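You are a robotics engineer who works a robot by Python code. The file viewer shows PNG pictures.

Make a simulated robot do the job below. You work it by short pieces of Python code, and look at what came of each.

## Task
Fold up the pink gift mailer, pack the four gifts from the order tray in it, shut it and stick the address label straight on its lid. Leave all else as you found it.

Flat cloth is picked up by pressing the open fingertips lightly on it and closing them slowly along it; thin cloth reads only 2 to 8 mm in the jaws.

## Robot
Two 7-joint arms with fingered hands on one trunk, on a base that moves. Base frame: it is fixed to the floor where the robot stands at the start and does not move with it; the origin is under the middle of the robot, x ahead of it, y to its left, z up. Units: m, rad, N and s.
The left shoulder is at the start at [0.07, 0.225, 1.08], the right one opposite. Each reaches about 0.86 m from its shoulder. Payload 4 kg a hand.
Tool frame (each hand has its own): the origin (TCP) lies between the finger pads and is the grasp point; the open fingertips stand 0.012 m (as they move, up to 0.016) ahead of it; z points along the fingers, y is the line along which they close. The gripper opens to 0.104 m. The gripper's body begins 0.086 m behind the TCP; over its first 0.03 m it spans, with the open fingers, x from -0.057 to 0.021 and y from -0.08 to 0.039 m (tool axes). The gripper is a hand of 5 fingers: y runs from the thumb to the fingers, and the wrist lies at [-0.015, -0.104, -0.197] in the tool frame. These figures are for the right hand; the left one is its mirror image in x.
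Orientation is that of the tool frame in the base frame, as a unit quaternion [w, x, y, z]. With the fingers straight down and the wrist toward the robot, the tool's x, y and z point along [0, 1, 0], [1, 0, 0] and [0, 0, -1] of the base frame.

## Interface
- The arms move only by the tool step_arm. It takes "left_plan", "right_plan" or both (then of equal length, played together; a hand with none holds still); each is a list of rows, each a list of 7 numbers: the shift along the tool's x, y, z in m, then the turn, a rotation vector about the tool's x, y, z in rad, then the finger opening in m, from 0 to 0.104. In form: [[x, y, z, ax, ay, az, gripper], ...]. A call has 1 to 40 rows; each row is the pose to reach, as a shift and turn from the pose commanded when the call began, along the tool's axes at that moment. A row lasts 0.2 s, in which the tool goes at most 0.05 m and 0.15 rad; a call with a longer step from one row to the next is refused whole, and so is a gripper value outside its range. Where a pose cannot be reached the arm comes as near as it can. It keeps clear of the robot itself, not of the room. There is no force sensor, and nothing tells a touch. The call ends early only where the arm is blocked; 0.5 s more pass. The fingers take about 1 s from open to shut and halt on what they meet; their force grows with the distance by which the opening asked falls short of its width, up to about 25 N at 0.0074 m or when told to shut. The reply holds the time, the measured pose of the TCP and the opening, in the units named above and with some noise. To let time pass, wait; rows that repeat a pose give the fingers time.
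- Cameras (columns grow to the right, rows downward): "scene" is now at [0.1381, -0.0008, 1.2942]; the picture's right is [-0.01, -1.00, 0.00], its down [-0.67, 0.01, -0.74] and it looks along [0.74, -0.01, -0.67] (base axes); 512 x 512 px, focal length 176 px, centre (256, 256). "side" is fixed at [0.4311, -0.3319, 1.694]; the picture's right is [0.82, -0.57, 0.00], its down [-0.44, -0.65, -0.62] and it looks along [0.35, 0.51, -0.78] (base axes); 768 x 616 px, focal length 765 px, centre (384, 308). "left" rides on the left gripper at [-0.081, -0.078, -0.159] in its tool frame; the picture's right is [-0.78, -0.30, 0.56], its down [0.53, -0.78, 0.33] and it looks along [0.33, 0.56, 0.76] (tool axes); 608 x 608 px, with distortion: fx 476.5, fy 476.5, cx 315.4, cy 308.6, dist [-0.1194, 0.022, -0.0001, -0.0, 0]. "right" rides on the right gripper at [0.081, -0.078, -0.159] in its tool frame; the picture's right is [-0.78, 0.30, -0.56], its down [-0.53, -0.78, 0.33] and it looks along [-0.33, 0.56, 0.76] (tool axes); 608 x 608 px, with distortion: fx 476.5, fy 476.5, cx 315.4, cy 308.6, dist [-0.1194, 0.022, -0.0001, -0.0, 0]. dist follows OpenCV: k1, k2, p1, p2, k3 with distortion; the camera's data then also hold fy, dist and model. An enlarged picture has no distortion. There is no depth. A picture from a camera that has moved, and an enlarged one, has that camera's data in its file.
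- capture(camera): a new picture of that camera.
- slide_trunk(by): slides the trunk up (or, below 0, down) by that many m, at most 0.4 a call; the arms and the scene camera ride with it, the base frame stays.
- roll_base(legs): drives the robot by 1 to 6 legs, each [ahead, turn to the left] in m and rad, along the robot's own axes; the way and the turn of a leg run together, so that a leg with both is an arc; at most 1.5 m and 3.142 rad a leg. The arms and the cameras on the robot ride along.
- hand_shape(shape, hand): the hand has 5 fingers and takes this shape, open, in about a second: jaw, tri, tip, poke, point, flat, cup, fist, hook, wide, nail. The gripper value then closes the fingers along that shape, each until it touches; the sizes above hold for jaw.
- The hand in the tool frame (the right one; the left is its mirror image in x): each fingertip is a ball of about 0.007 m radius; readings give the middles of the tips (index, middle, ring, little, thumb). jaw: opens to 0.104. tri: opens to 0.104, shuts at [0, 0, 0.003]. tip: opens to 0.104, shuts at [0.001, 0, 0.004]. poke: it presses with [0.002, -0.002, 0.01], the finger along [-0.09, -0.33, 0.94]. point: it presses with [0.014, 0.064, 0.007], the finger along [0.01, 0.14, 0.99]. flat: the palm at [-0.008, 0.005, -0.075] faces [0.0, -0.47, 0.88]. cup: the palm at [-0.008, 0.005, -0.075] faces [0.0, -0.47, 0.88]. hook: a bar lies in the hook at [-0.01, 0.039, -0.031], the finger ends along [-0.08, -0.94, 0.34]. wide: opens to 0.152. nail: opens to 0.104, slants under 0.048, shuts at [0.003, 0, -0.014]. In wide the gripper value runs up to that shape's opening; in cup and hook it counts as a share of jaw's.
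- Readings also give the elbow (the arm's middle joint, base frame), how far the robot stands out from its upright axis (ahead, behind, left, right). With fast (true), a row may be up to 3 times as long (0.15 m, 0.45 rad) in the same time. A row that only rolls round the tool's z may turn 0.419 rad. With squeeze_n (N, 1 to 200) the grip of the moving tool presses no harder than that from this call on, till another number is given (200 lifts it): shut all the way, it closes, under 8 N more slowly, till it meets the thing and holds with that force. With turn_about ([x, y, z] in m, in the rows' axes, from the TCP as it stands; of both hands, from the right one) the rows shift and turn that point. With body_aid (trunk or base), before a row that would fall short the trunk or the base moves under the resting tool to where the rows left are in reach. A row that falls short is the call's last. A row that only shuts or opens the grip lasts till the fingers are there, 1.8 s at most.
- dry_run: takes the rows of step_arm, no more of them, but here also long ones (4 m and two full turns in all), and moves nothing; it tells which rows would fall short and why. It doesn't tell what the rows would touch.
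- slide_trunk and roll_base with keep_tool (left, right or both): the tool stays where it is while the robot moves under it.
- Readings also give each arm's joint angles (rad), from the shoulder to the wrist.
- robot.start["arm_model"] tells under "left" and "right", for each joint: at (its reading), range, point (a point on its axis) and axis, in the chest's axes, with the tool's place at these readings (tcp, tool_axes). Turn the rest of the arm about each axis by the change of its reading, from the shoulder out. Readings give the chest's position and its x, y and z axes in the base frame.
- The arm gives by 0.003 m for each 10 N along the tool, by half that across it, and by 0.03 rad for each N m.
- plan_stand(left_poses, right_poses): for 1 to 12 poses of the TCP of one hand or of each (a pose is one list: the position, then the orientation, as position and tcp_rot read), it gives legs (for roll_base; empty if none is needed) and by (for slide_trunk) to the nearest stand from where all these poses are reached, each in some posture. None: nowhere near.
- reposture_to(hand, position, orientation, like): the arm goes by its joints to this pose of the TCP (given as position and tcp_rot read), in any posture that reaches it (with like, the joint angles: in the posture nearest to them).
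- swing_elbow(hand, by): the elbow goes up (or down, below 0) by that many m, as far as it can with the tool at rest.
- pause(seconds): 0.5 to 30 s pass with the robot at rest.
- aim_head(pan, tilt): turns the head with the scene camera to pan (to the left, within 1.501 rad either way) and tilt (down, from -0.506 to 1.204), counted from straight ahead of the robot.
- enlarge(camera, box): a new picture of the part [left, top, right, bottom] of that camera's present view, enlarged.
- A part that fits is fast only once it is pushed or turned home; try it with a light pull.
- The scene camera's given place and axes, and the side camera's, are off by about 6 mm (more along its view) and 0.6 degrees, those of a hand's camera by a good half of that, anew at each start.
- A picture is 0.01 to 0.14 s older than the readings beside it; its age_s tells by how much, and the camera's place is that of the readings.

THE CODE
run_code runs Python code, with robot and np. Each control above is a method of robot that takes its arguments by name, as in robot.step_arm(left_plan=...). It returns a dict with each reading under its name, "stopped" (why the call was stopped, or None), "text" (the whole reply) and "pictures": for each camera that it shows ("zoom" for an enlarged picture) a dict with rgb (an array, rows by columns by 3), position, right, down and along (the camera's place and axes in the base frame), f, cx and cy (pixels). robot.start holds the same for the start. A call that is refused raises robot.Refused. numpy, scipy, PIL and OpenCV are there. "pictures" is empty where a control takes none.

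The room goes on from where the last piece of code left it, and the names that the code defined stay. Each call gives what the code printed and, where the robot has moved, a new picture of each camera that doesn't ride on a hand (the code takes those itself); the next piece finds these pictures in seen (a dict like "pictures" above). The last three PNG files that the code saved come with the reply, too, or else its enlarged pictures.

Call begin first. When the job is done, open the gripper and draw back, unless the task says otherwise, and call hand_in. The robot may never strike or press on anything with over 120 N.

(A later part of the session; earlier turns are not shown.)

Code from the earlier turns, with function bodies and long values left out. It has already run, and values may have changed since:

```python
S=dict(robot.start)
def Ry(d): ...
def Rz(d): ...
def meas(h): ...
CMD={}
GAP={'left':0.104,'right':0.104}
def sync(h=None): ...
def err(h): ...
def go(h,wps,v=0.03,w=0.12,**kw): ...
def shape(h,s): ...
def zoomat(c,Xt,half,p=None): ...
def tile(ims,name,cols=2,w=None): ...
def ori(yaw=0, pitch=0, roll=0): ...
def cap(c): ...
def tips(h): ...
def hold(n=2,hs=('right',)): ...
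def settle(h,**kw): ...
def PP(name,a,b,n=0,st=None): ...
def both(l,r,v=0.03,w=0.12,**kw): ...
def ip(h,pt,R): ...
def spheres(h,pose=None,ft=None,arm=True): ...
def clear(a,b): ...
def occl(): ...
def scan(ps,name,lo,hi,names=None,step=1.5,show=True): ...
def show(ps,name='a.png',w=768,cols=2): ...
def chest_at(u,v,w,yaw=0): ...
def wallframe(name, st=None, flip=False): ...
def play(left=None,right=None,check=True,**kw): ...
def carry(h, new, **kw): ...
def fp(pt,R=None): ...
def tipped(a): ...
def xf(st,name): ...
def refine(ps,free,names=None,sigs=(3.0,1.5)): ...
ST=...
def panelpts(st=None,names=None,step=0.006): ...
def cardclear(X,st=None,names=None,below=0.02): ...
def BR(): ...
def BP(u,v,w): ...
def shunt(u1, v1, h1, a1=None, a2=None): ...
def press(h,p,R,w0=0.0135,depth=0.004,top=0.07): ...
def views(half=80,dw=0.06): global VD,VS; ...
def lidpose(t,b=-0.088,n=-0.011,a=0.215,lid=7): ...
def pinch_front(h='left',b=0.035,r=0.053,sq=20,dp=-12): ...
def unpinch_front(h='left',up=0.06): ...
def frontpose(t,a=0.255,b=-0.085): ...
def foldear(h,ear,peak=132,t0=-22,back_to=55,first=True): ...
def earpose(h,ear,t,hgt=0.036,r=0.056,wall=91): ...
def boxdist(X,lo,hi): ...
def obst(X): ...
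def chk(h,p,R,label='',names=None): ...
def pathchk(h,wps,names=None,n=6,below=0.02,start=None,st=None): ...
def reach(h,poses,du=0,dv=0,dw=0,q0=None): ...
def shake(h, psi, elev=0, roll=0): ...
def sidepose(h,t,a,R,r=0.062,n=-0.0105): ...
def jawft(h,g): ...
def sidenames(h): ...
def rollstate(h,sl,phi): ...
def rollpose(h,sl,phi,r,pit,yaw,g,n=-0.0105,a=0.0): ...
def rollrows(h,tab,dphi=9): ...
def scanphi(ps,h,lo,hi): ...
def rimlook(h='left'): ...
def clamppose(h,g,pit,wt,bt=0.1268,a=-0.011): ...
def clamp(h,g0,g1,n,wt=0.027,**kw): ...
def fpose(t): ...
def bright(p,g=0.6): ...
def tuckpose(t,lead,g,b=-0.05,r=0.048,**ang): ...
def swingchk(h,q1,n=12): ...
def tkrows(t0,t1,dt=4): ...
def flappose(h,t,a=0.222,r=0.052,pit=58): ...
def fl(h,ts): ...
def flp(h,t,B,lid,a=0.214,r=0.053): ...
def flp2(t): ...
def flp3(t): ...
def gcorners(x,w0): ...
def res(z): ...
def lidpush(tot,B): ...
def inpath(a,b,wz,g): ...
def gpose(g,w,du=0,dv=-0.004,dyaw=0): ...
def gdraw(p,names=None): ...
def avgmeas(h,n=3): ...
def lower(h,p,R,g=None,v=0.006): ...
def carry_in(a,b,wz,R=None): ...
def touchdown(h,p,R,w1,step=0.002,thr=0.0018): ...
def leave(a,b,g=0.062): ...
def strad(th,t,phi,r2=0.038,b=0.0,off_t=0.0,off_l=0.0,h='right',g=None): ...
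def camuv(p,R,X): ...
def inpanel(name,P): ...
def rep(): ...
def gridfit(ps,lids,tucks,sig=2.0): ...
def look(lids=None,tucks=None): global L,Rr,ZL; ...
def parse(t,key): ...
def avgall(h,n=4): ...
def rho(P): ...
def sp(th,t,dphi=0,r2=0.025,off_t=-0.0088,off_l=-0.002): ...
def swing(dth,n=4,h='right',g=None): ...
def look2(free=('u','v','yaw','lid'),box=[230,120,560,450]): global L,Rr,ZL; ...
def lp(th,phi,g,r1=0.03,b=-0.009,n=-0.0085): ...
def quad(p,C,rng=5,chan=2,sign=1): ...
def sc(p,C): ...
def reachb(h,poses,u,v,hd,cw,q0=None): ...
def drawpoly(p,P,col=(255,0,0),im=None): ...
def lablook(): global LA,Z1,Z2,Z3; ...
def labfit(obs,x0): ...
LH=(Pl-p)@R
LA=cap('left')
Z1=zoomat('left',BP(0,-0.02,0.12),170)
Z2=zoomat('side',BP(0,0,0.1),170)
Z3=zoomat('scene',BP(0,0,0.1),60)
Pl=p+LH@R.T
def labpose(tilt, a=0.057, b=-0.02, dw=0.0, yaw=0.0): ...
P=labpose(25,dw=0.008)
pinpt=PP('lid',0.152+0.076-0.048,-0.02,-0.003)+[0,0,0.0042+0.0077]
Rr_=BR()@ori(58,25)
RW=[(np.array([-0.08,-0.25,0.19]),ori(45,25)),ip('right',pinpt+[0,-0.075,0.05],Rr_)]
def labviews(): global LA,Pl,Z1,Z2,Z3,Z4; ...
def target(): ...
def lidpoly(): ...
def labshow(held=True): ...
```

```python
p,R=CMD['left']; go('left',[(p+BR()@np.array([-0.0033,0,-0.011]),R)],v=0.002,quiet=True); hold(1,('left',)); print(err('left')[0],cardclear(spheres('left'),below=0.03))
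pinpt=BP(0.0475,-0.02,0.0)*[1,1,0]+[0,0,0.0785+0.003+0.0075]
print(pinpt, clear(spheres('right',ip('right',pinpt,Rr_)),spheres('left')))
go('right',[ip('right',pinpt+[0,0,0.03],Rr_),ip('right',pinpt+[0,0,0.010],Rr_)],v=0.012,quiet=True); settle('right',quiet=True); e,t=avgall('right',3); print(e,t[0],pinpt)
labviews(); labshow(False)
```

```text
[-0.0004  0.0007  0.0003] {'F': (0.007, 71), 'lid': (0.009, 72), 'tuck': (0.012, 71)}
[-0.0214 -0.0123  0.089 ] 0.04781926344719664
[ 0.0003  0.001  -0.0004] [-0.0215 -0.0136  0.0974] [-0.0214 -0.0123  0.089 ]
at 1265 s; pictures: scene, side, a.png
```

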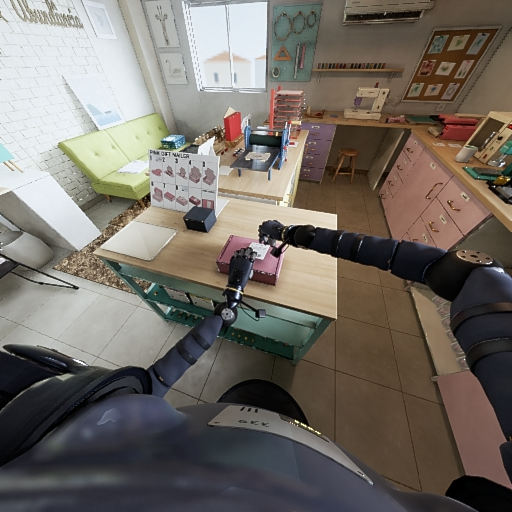

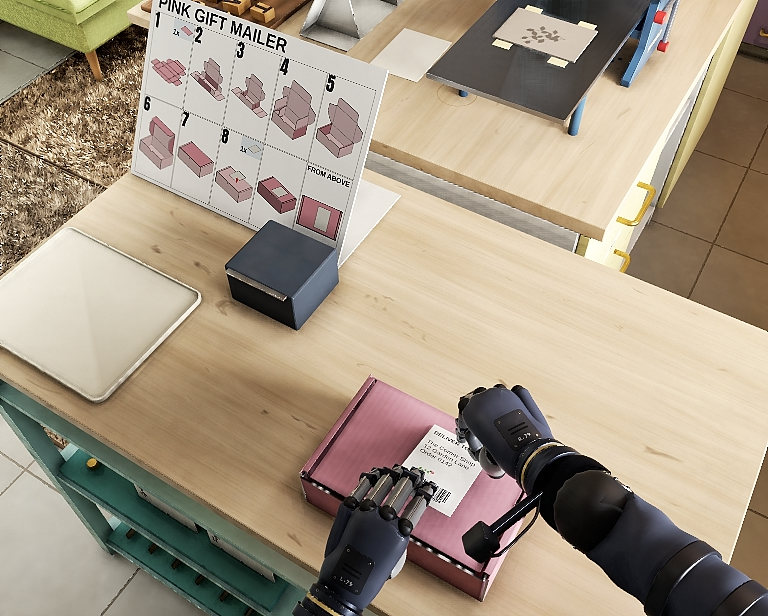

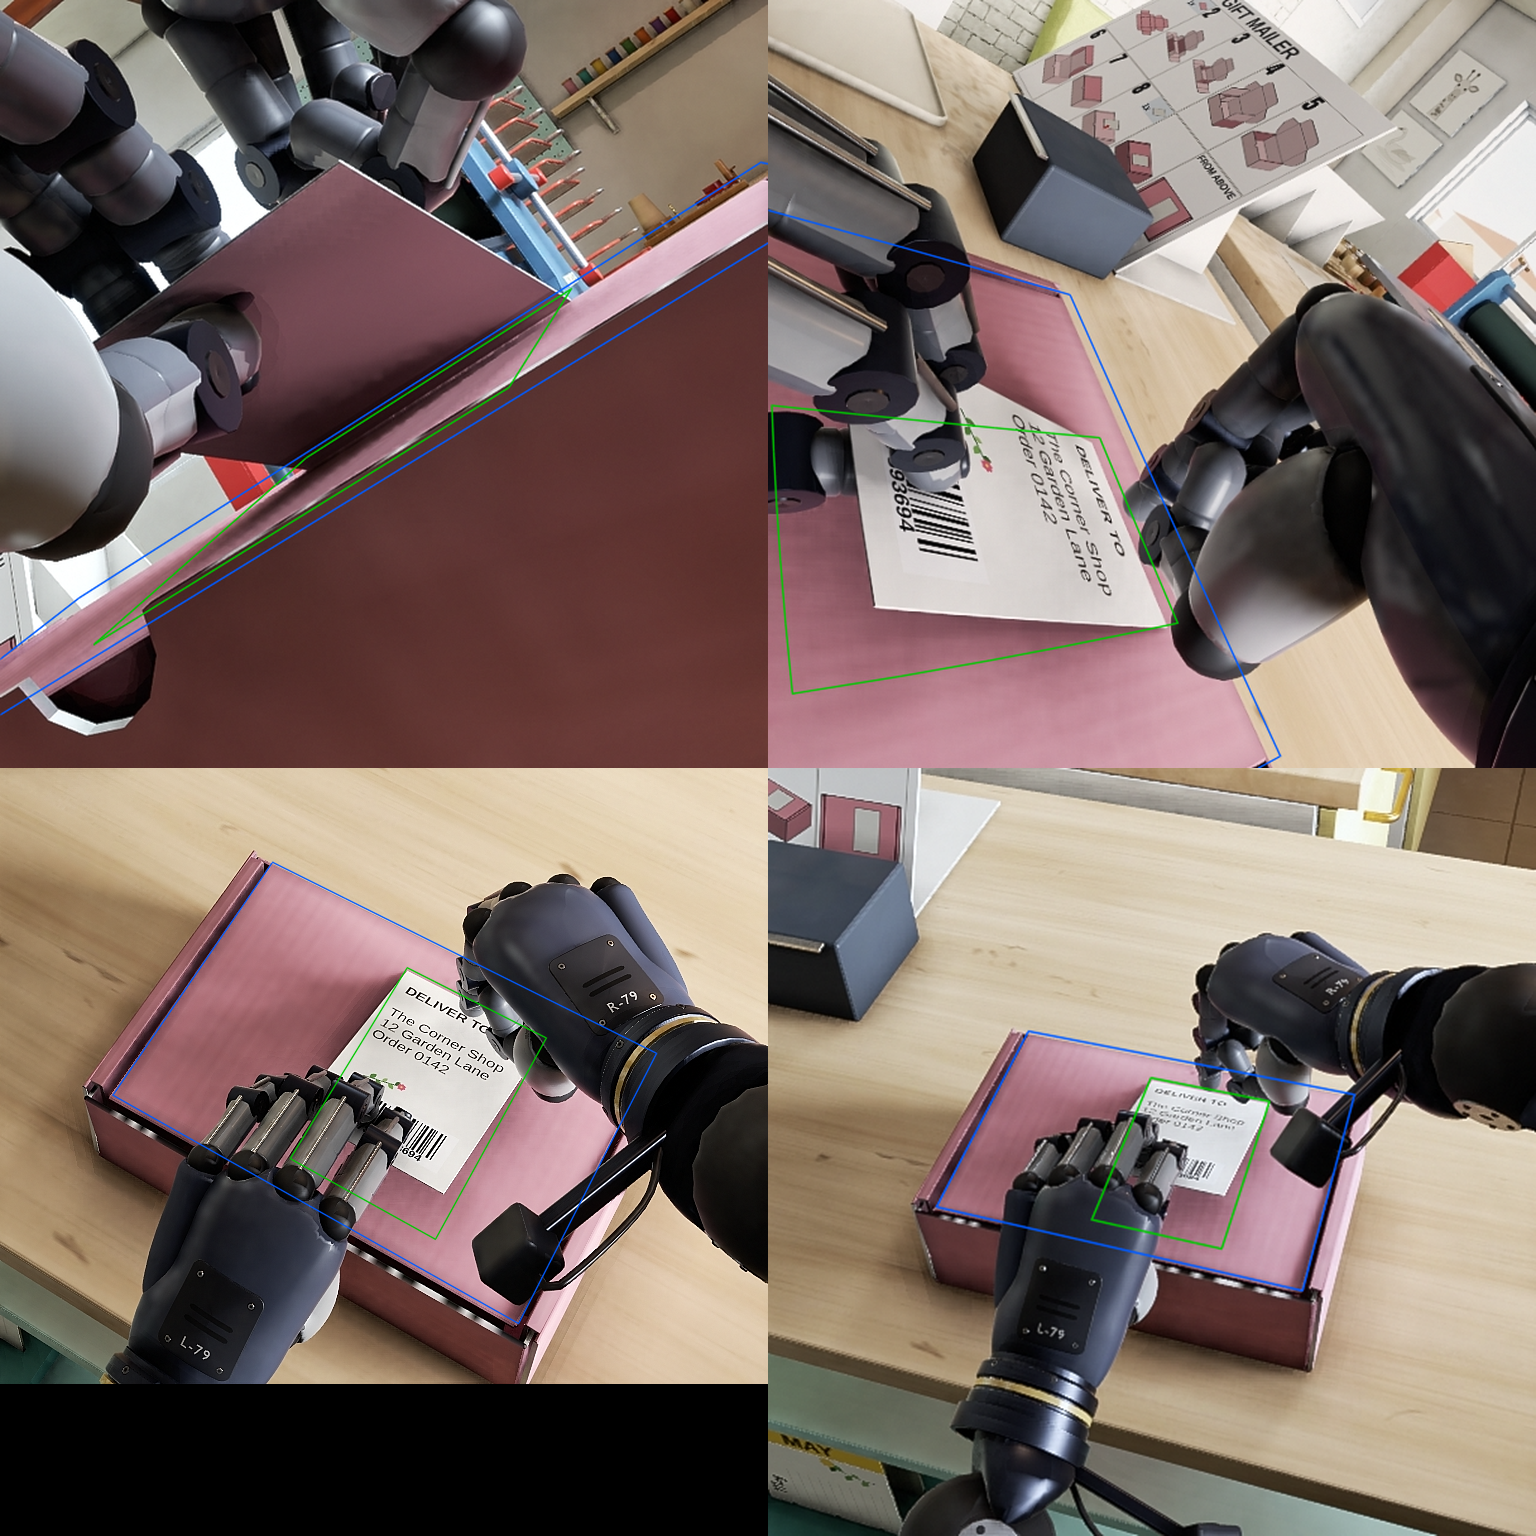

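```python
xy=BP(0.0435,-0.019,0.0)[:2]
for w in (0.094,0.091,0.089,0.0875,0.086,0.0845):
    go('right',[ip('right',[xy[0],xy[1],w+0.0015],Rr_)],v=0.003,quiet=True); e,t=avgall('right',2); print(w,e,t[0],round(t[0][2]-w,4))
    if t[0][2]-w>0.002: break
labviews(); labshow(False)
```

```text
0.094 [-0.001   0.0004  0.0017] [-0.0268 -0.0132  0.096 ] 0.002
0.091 [0.0005 0.0004 0.0017] [-0.0254 -0.0132  0.093 ] 0.002
0.089 [0.0004 0.0014 0.0009] [-0.0255 -0.0122  0.0902] 0.0012
0.0875 [0.0004 0.0001 0.0018] [-0.025  -0.0129  0.0899] 0.0024
at 1270 s; pictures: scene, side, a.png
```

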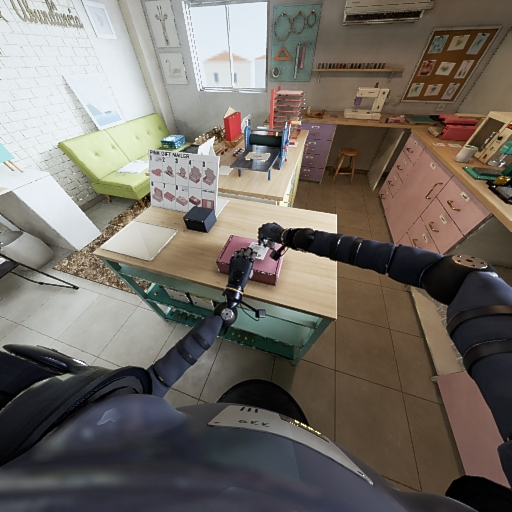

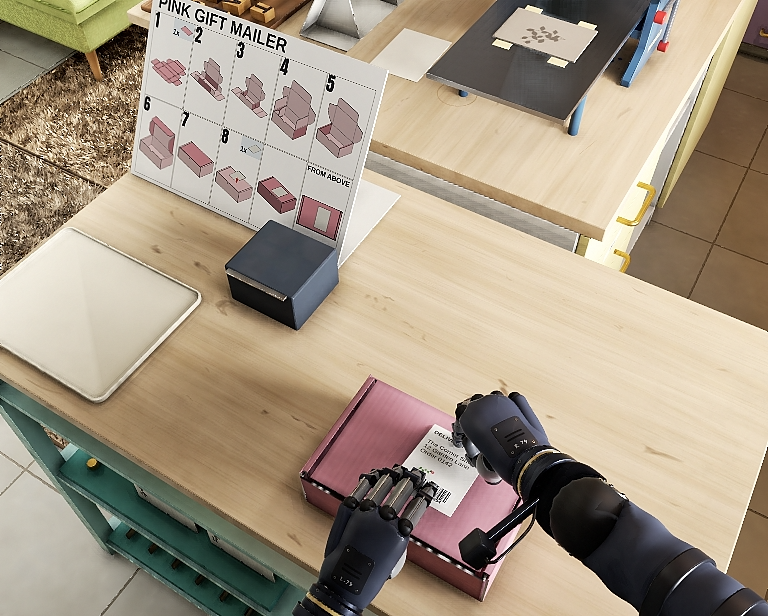

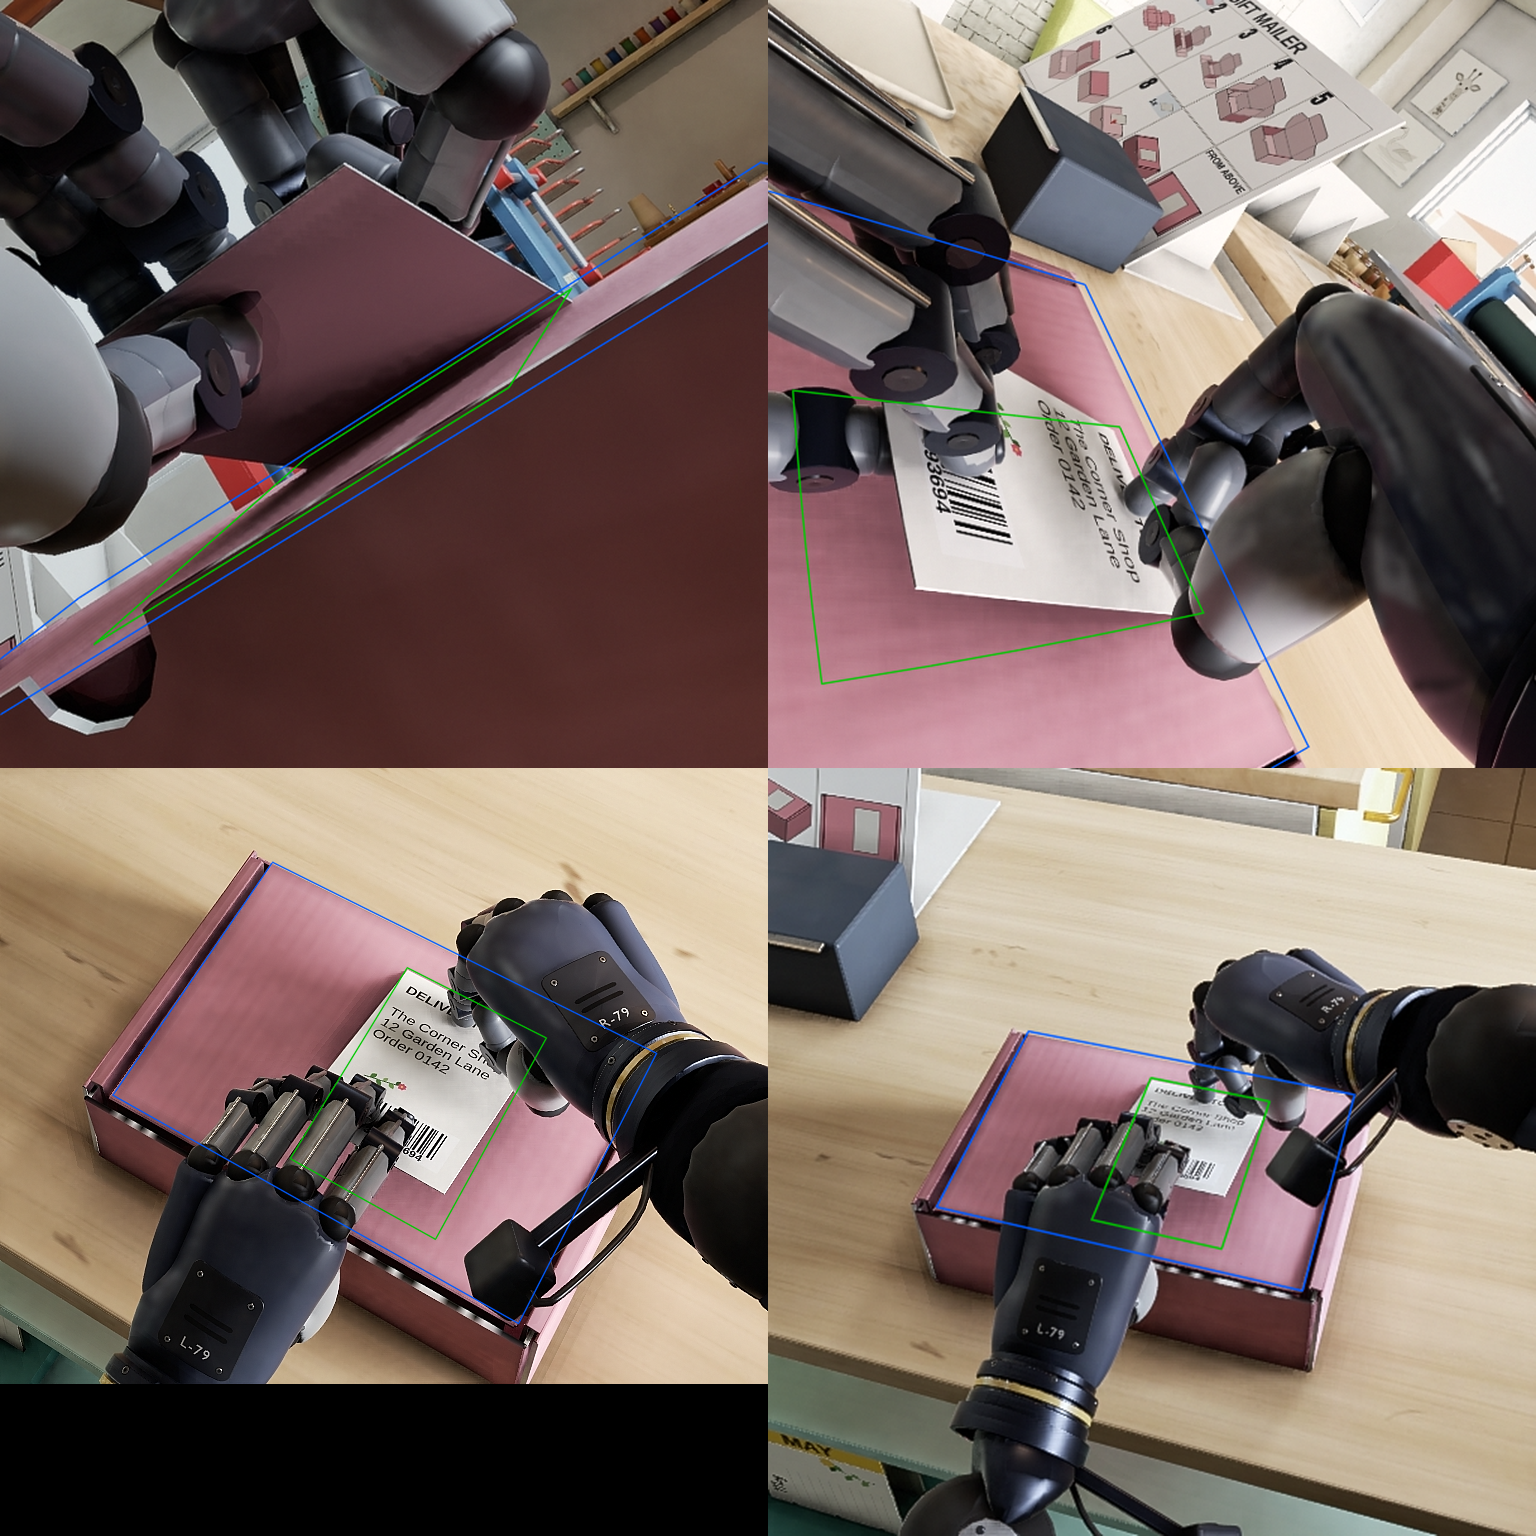

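```python
for w in (0.0855,0.084):
    go('right',[ip('right',[xy[0],xy[1],w+0.0015],Rr_)],v=0.002,quiet=True); e,t=avgall('right',3); print(w,e,t[0],round(t[0][2]-w,4))
    if t[0][2]-w>0.0037: break
labviews(); Z5=zoomat('right',[xy[0],xy[1],0.085],70); tile([Z1,Z5],'a.png',w=700)
```

```text
0.0855 [-0.     -0.0007  0.0012] [-0.0243 -0.0124  0.087 ] 0.0015
0.084 [0.0002 0.0017 0.0025] [-0.0253 -0.0106  0.0871] 0.0031
at 1274 s; pictures: scene, side, a.png
```

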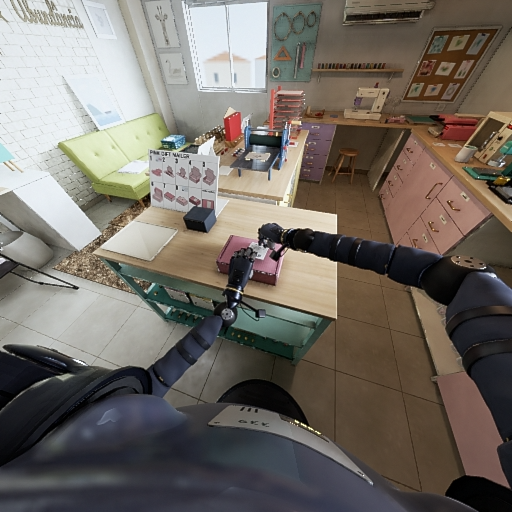

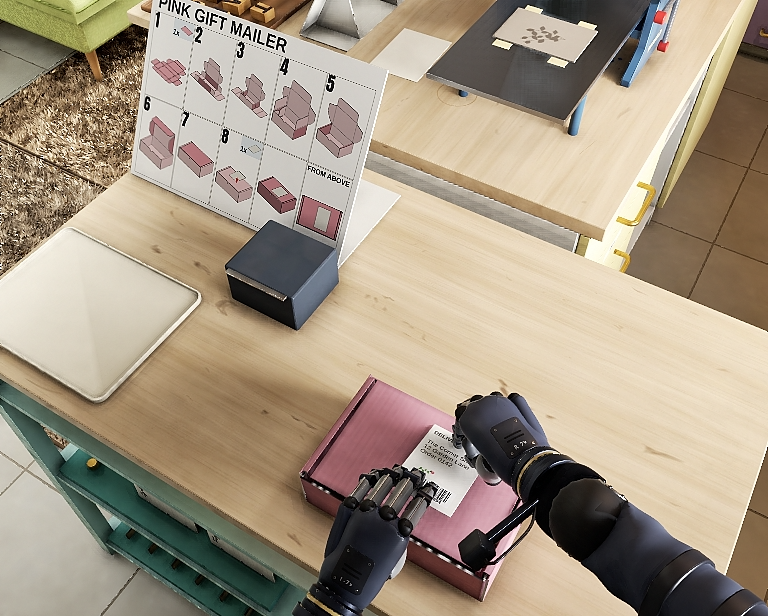

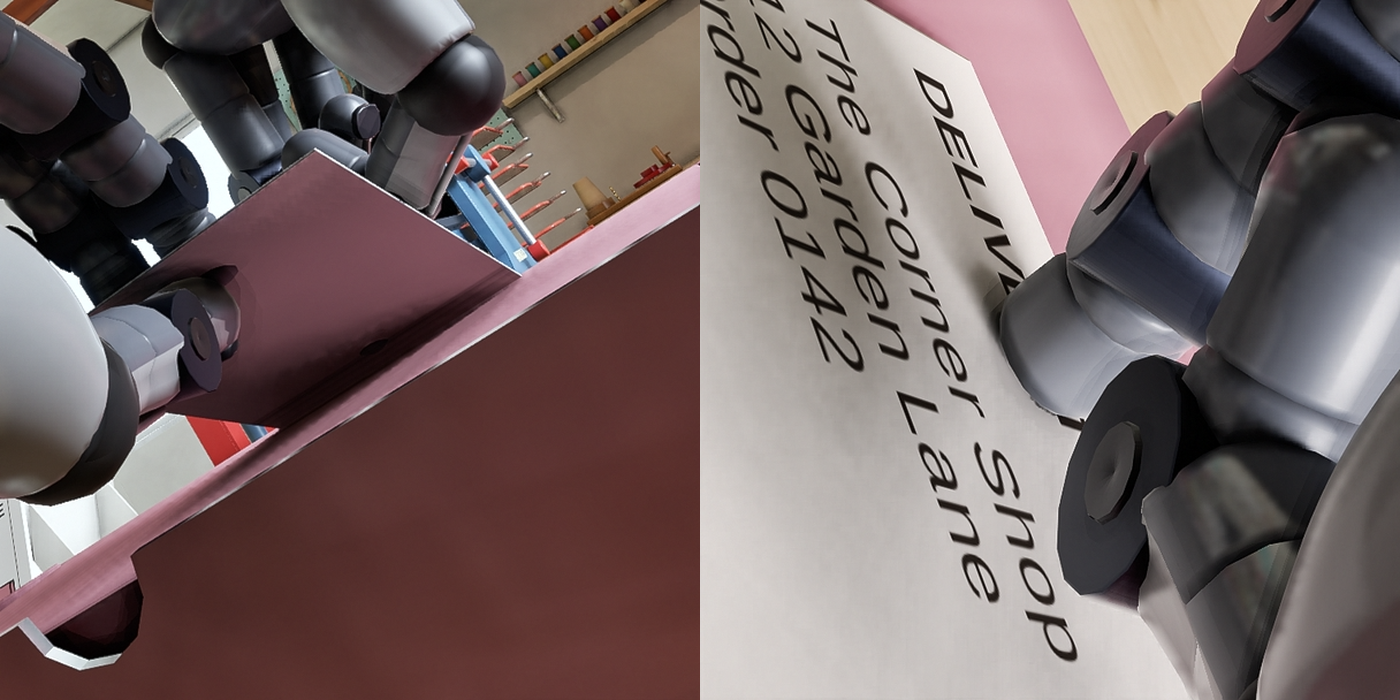

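```python
p,R=CMD['left']
go('left',[(p+[0,0,0.002],R,0.012)],v=0.002,quiet=True); hold(3,('left',)); print(S['left_finger_gap'],err('left')[0])
B_=BR()
l=[(p+B_@np.array([-0.012,0,0.001]),R,0.012),(p+B_@np.array([-0.022,0,-0.002]),R,0.012),(p+B_@np.array([-0.034,0,-0.003]),R,0.012)]
r_=[ip('right',[xy[0],xy[1],w+0.0015],Rr_) for w in (0.0835,0.0825,0.0815)]
both(l,r_,v=0.003,quiet=True); hold(2,('left','right')); print(err('left')[0],err('right')[0],tips('right')[0])
labviews(); labshow(False)
```

```text
0.0115 [-0.0011  0.0007 -0.0007]
[ 0.0004  0.0015 -0.0009] [-0.0001  0.0013  0.0017] [-0.0255 -0.0106  0.0846]
at 1280 s; pictures: scene, side, a.png
```

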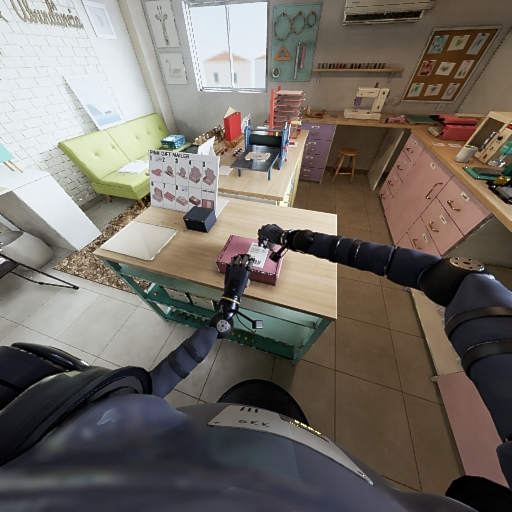

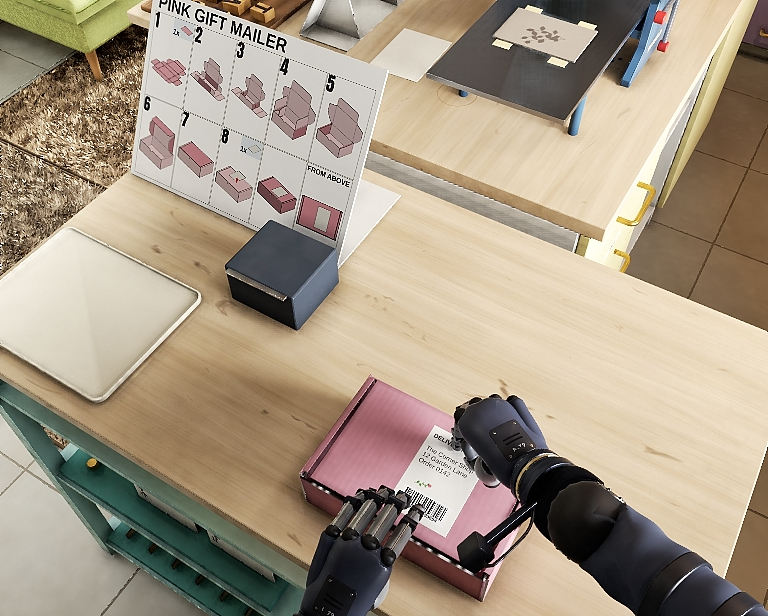

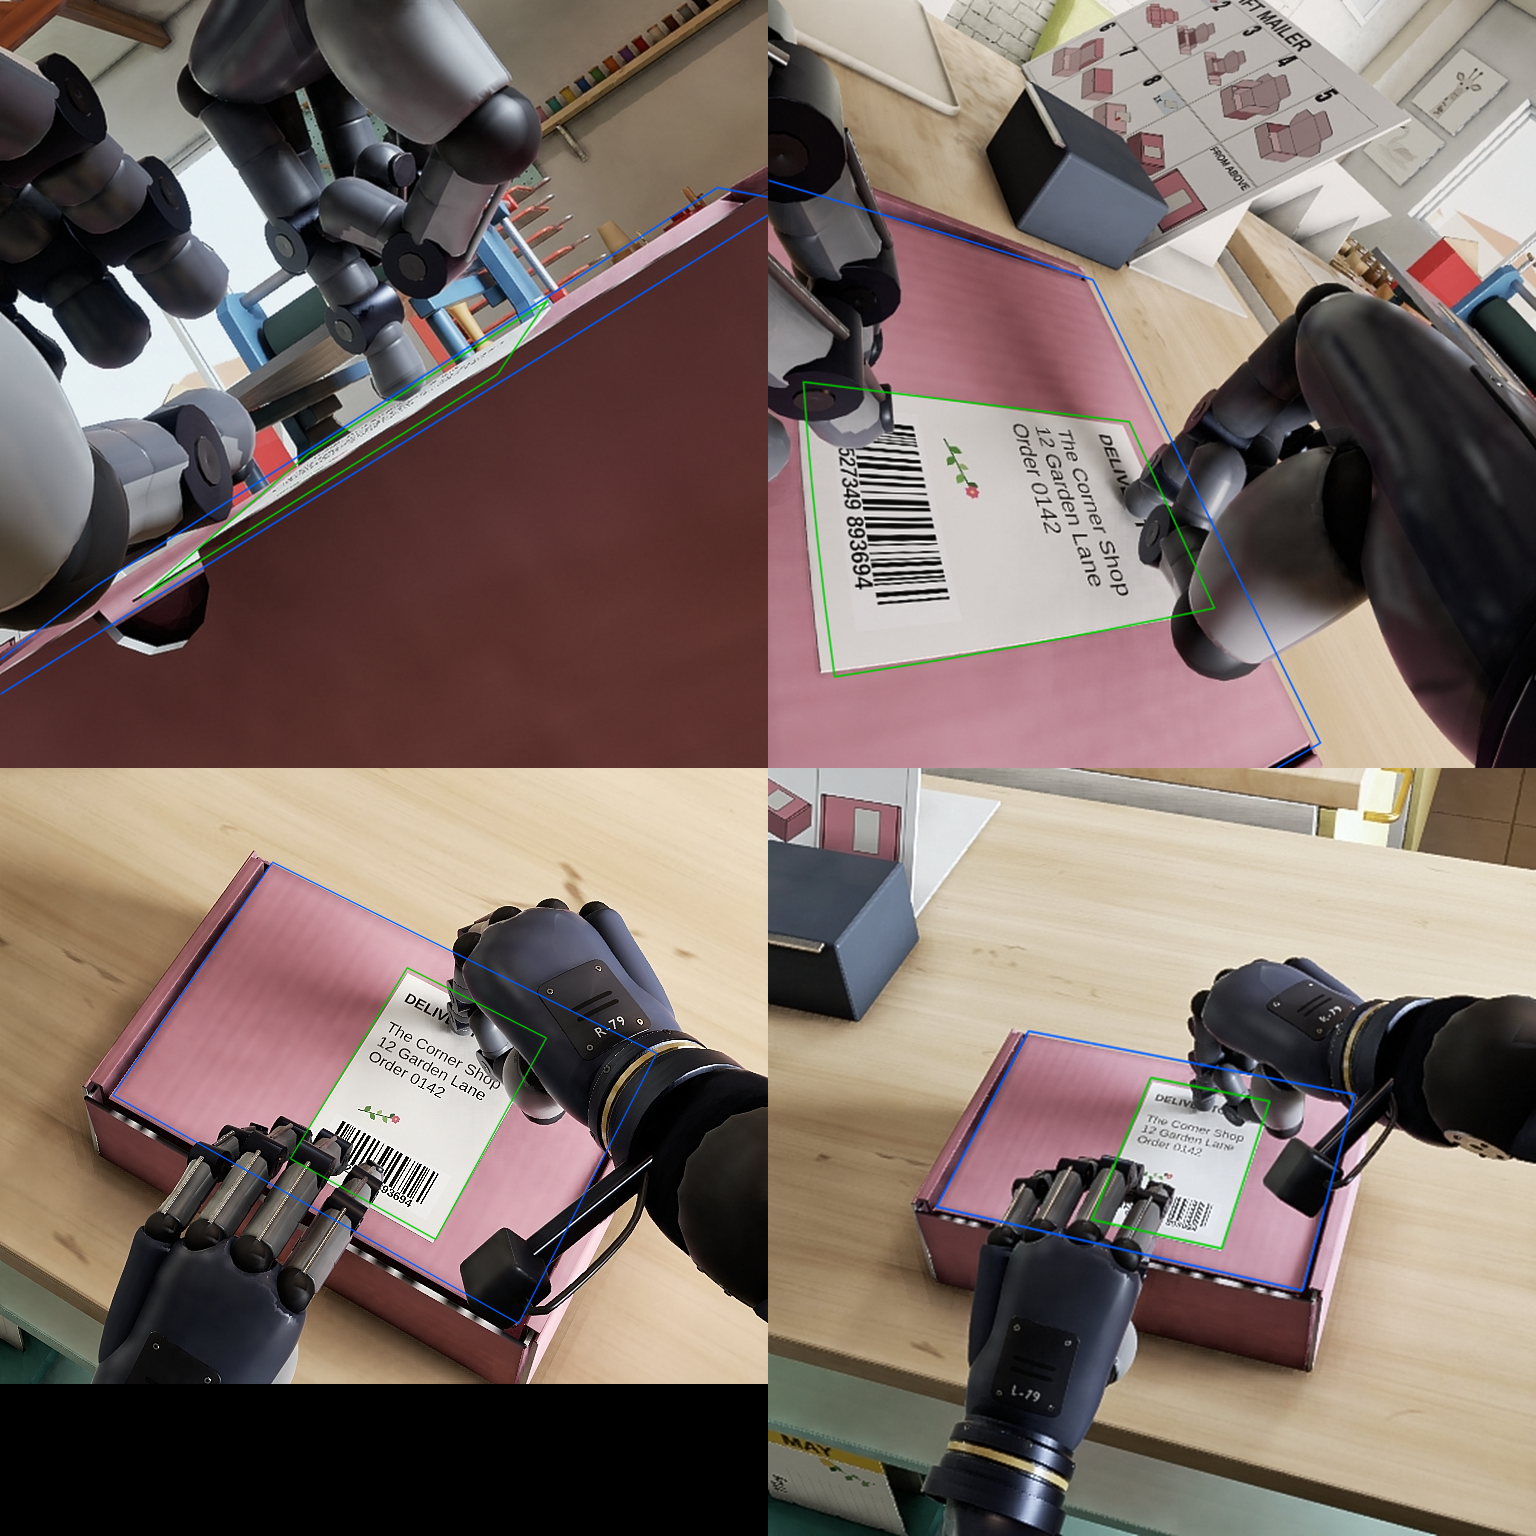

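```python
p,R=CMD['left']
go('left',[(p+[-0.005,0.02,0.035],R,0.02),(np.array([-0.14,0.20,0.16]),ori(-15,55),0.03)],v=0.02,quiet=True)
def lidw(a): return 0.0785-(0.055-a)*0.0506
def dab(a,b,depth=0.0055,n=3,lift=True):
    xy=BP(a,b,0.0)[:2]; w0=lidw(a)+0.0072
    go('right',[ip('right',[xy[0],xy[1],w0+0.008],Rr_)],v=0.012,quiet=True)
    go('right',[ip('right',[xy[0],xy[1],w0-depth],Rr_)],v=0.003,quiet=True); e,t=avgall('right',n)
    print((a,b),'err',e,'tip',round(t[0][2],4),'expected',round(w0,4))
    if lift: go('right',[ip('right',[xy[0],xy[1],w0+0.008],Rr_)],v=0.006,quiet=True)
go('right',[ip('right',[xy[0],xy[1],0.0805],Rr_)],v=0.002,quiet=True); e,t=avgall('right',4); print(e,t[0])
go('right',[ip('right',[xy[0],xy[1],0.094],Rr_)],v=0.004,quiet=True)
dab(-0.002,-0.02,depth=0.005,lift=False)
labviews(); labshow(False)
```

```text
[-0.0012  0.0006  0.0037] [-0.0259 -0.0114  0.0834]
(-0.002, -0.02) err [-0.0004  0.0009  0.0042] tip 0.0811 expected 0.0828
at 1290 s; pictures: scene, side, a.png
```

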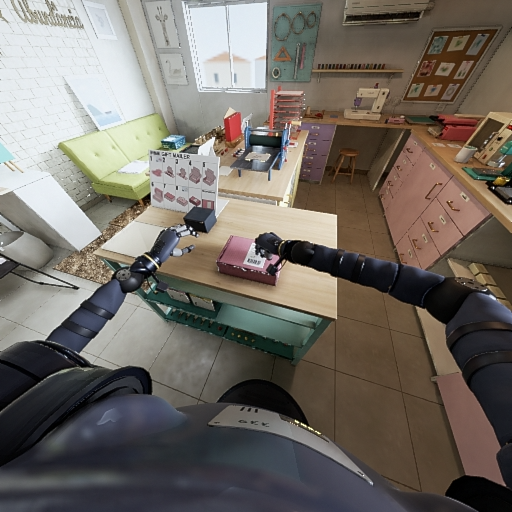

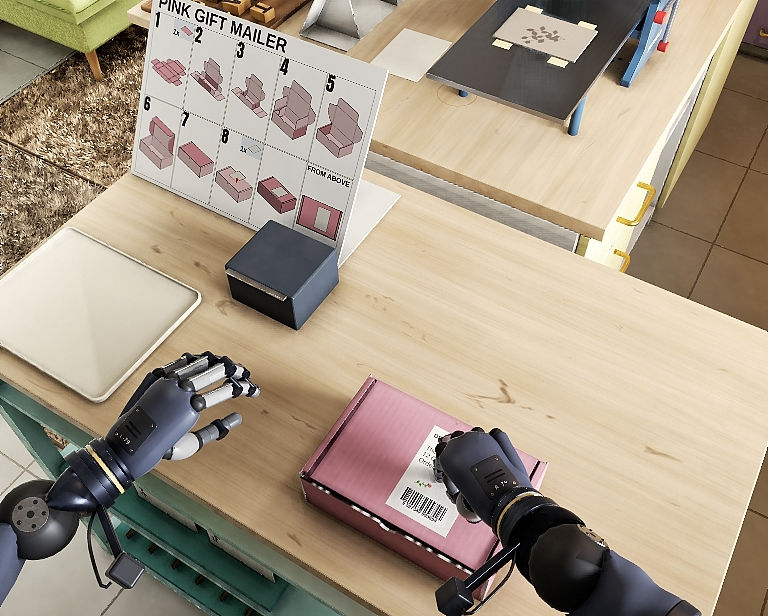

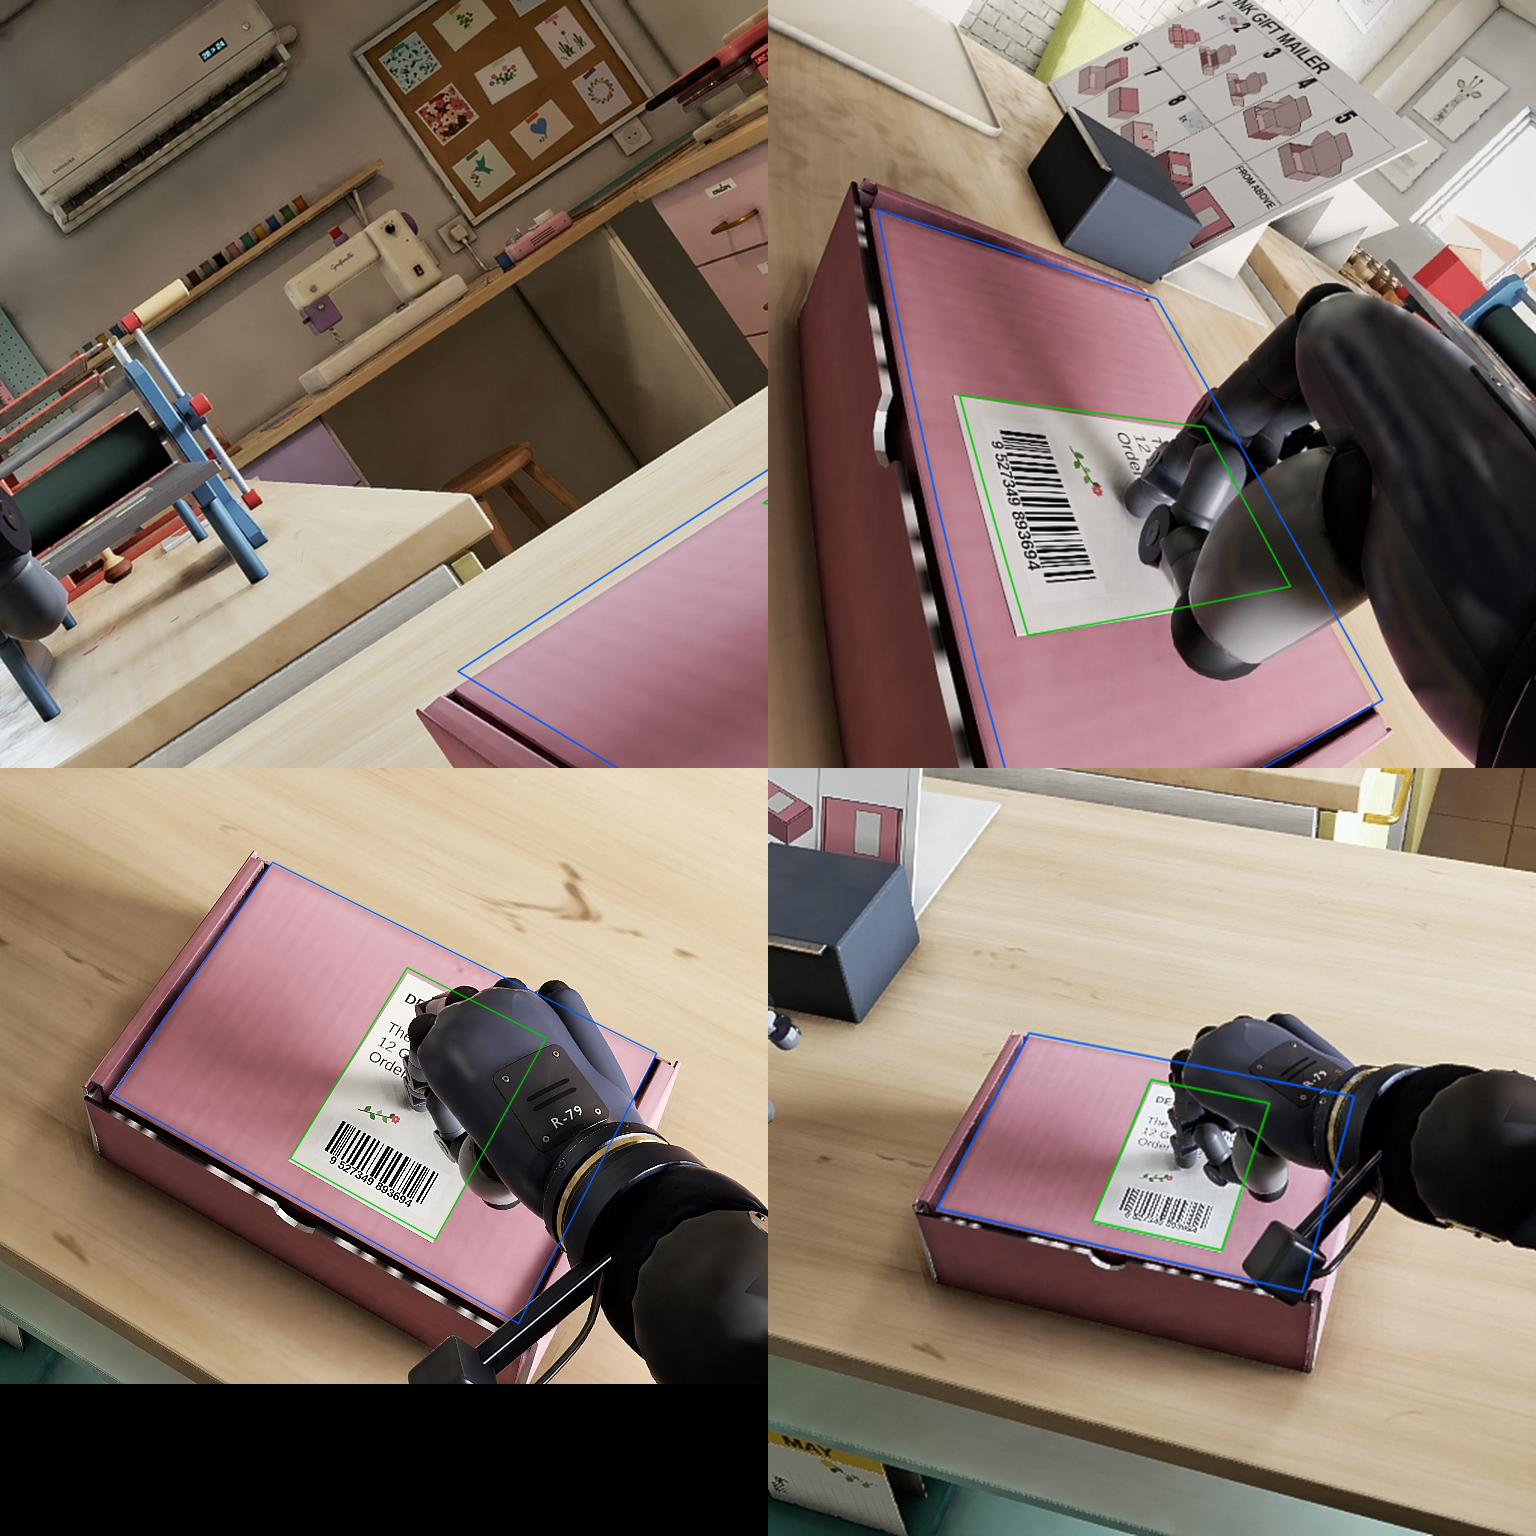

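```python
xy=BP(-0.002,-0.02,0.0)[:2]; go('right',[ip('right',[xy[0],xy[1],0.092],Rr_)],v=0.005,quiet=True)
for a,b in ((0.043,0.007),(0.043,-0.047),(-0.047,-0.047),(-0.047,-0.02),(-0.047,0.007),(-0.002,0.007),(-0.002,-0.047)):
    dab(a,b,depth=0.005,n=2)
go('right',[ip('right',BP(0.0,-0.06,0.13),Rr_),ip('right',BP(0.045,-0.10,0.15),Rr_)],v=0.02,quiet=True); hold(1,('right',))
labviews(); Z1=cap('left'); labshow(False)
```

```text
(0.043, 0.007) err [-0.0005  0.0006  0.0036] tip 0.0828 expected 0.0851
(0.043, -0.047) err [-0.0005  0.0005  0.0032] tip 0.0831 expected 0.0851
(-0.047, -0.047) err [-0.0001  0.0012  0.0049] tip 0.08 expected 0.0805
(-0.047, -0.02) err [-0.0011  0.0002  0.0064] tip 0.0813 expected 0.0805
(-0.047, 0.007) err [-0.0012  0.0017  0.0051] tip 0.08 expected 0.0805
(-0.002, 0.007) err [0.0005 0.0007 0.0037] tip 0.0799 expected 0.0828
(-0.002, -0.047) err [0.0005 0.0006 0.0046] tip 0.0818 expected 0.0828
at 1325 s; pictures: scene, side, a.png
```

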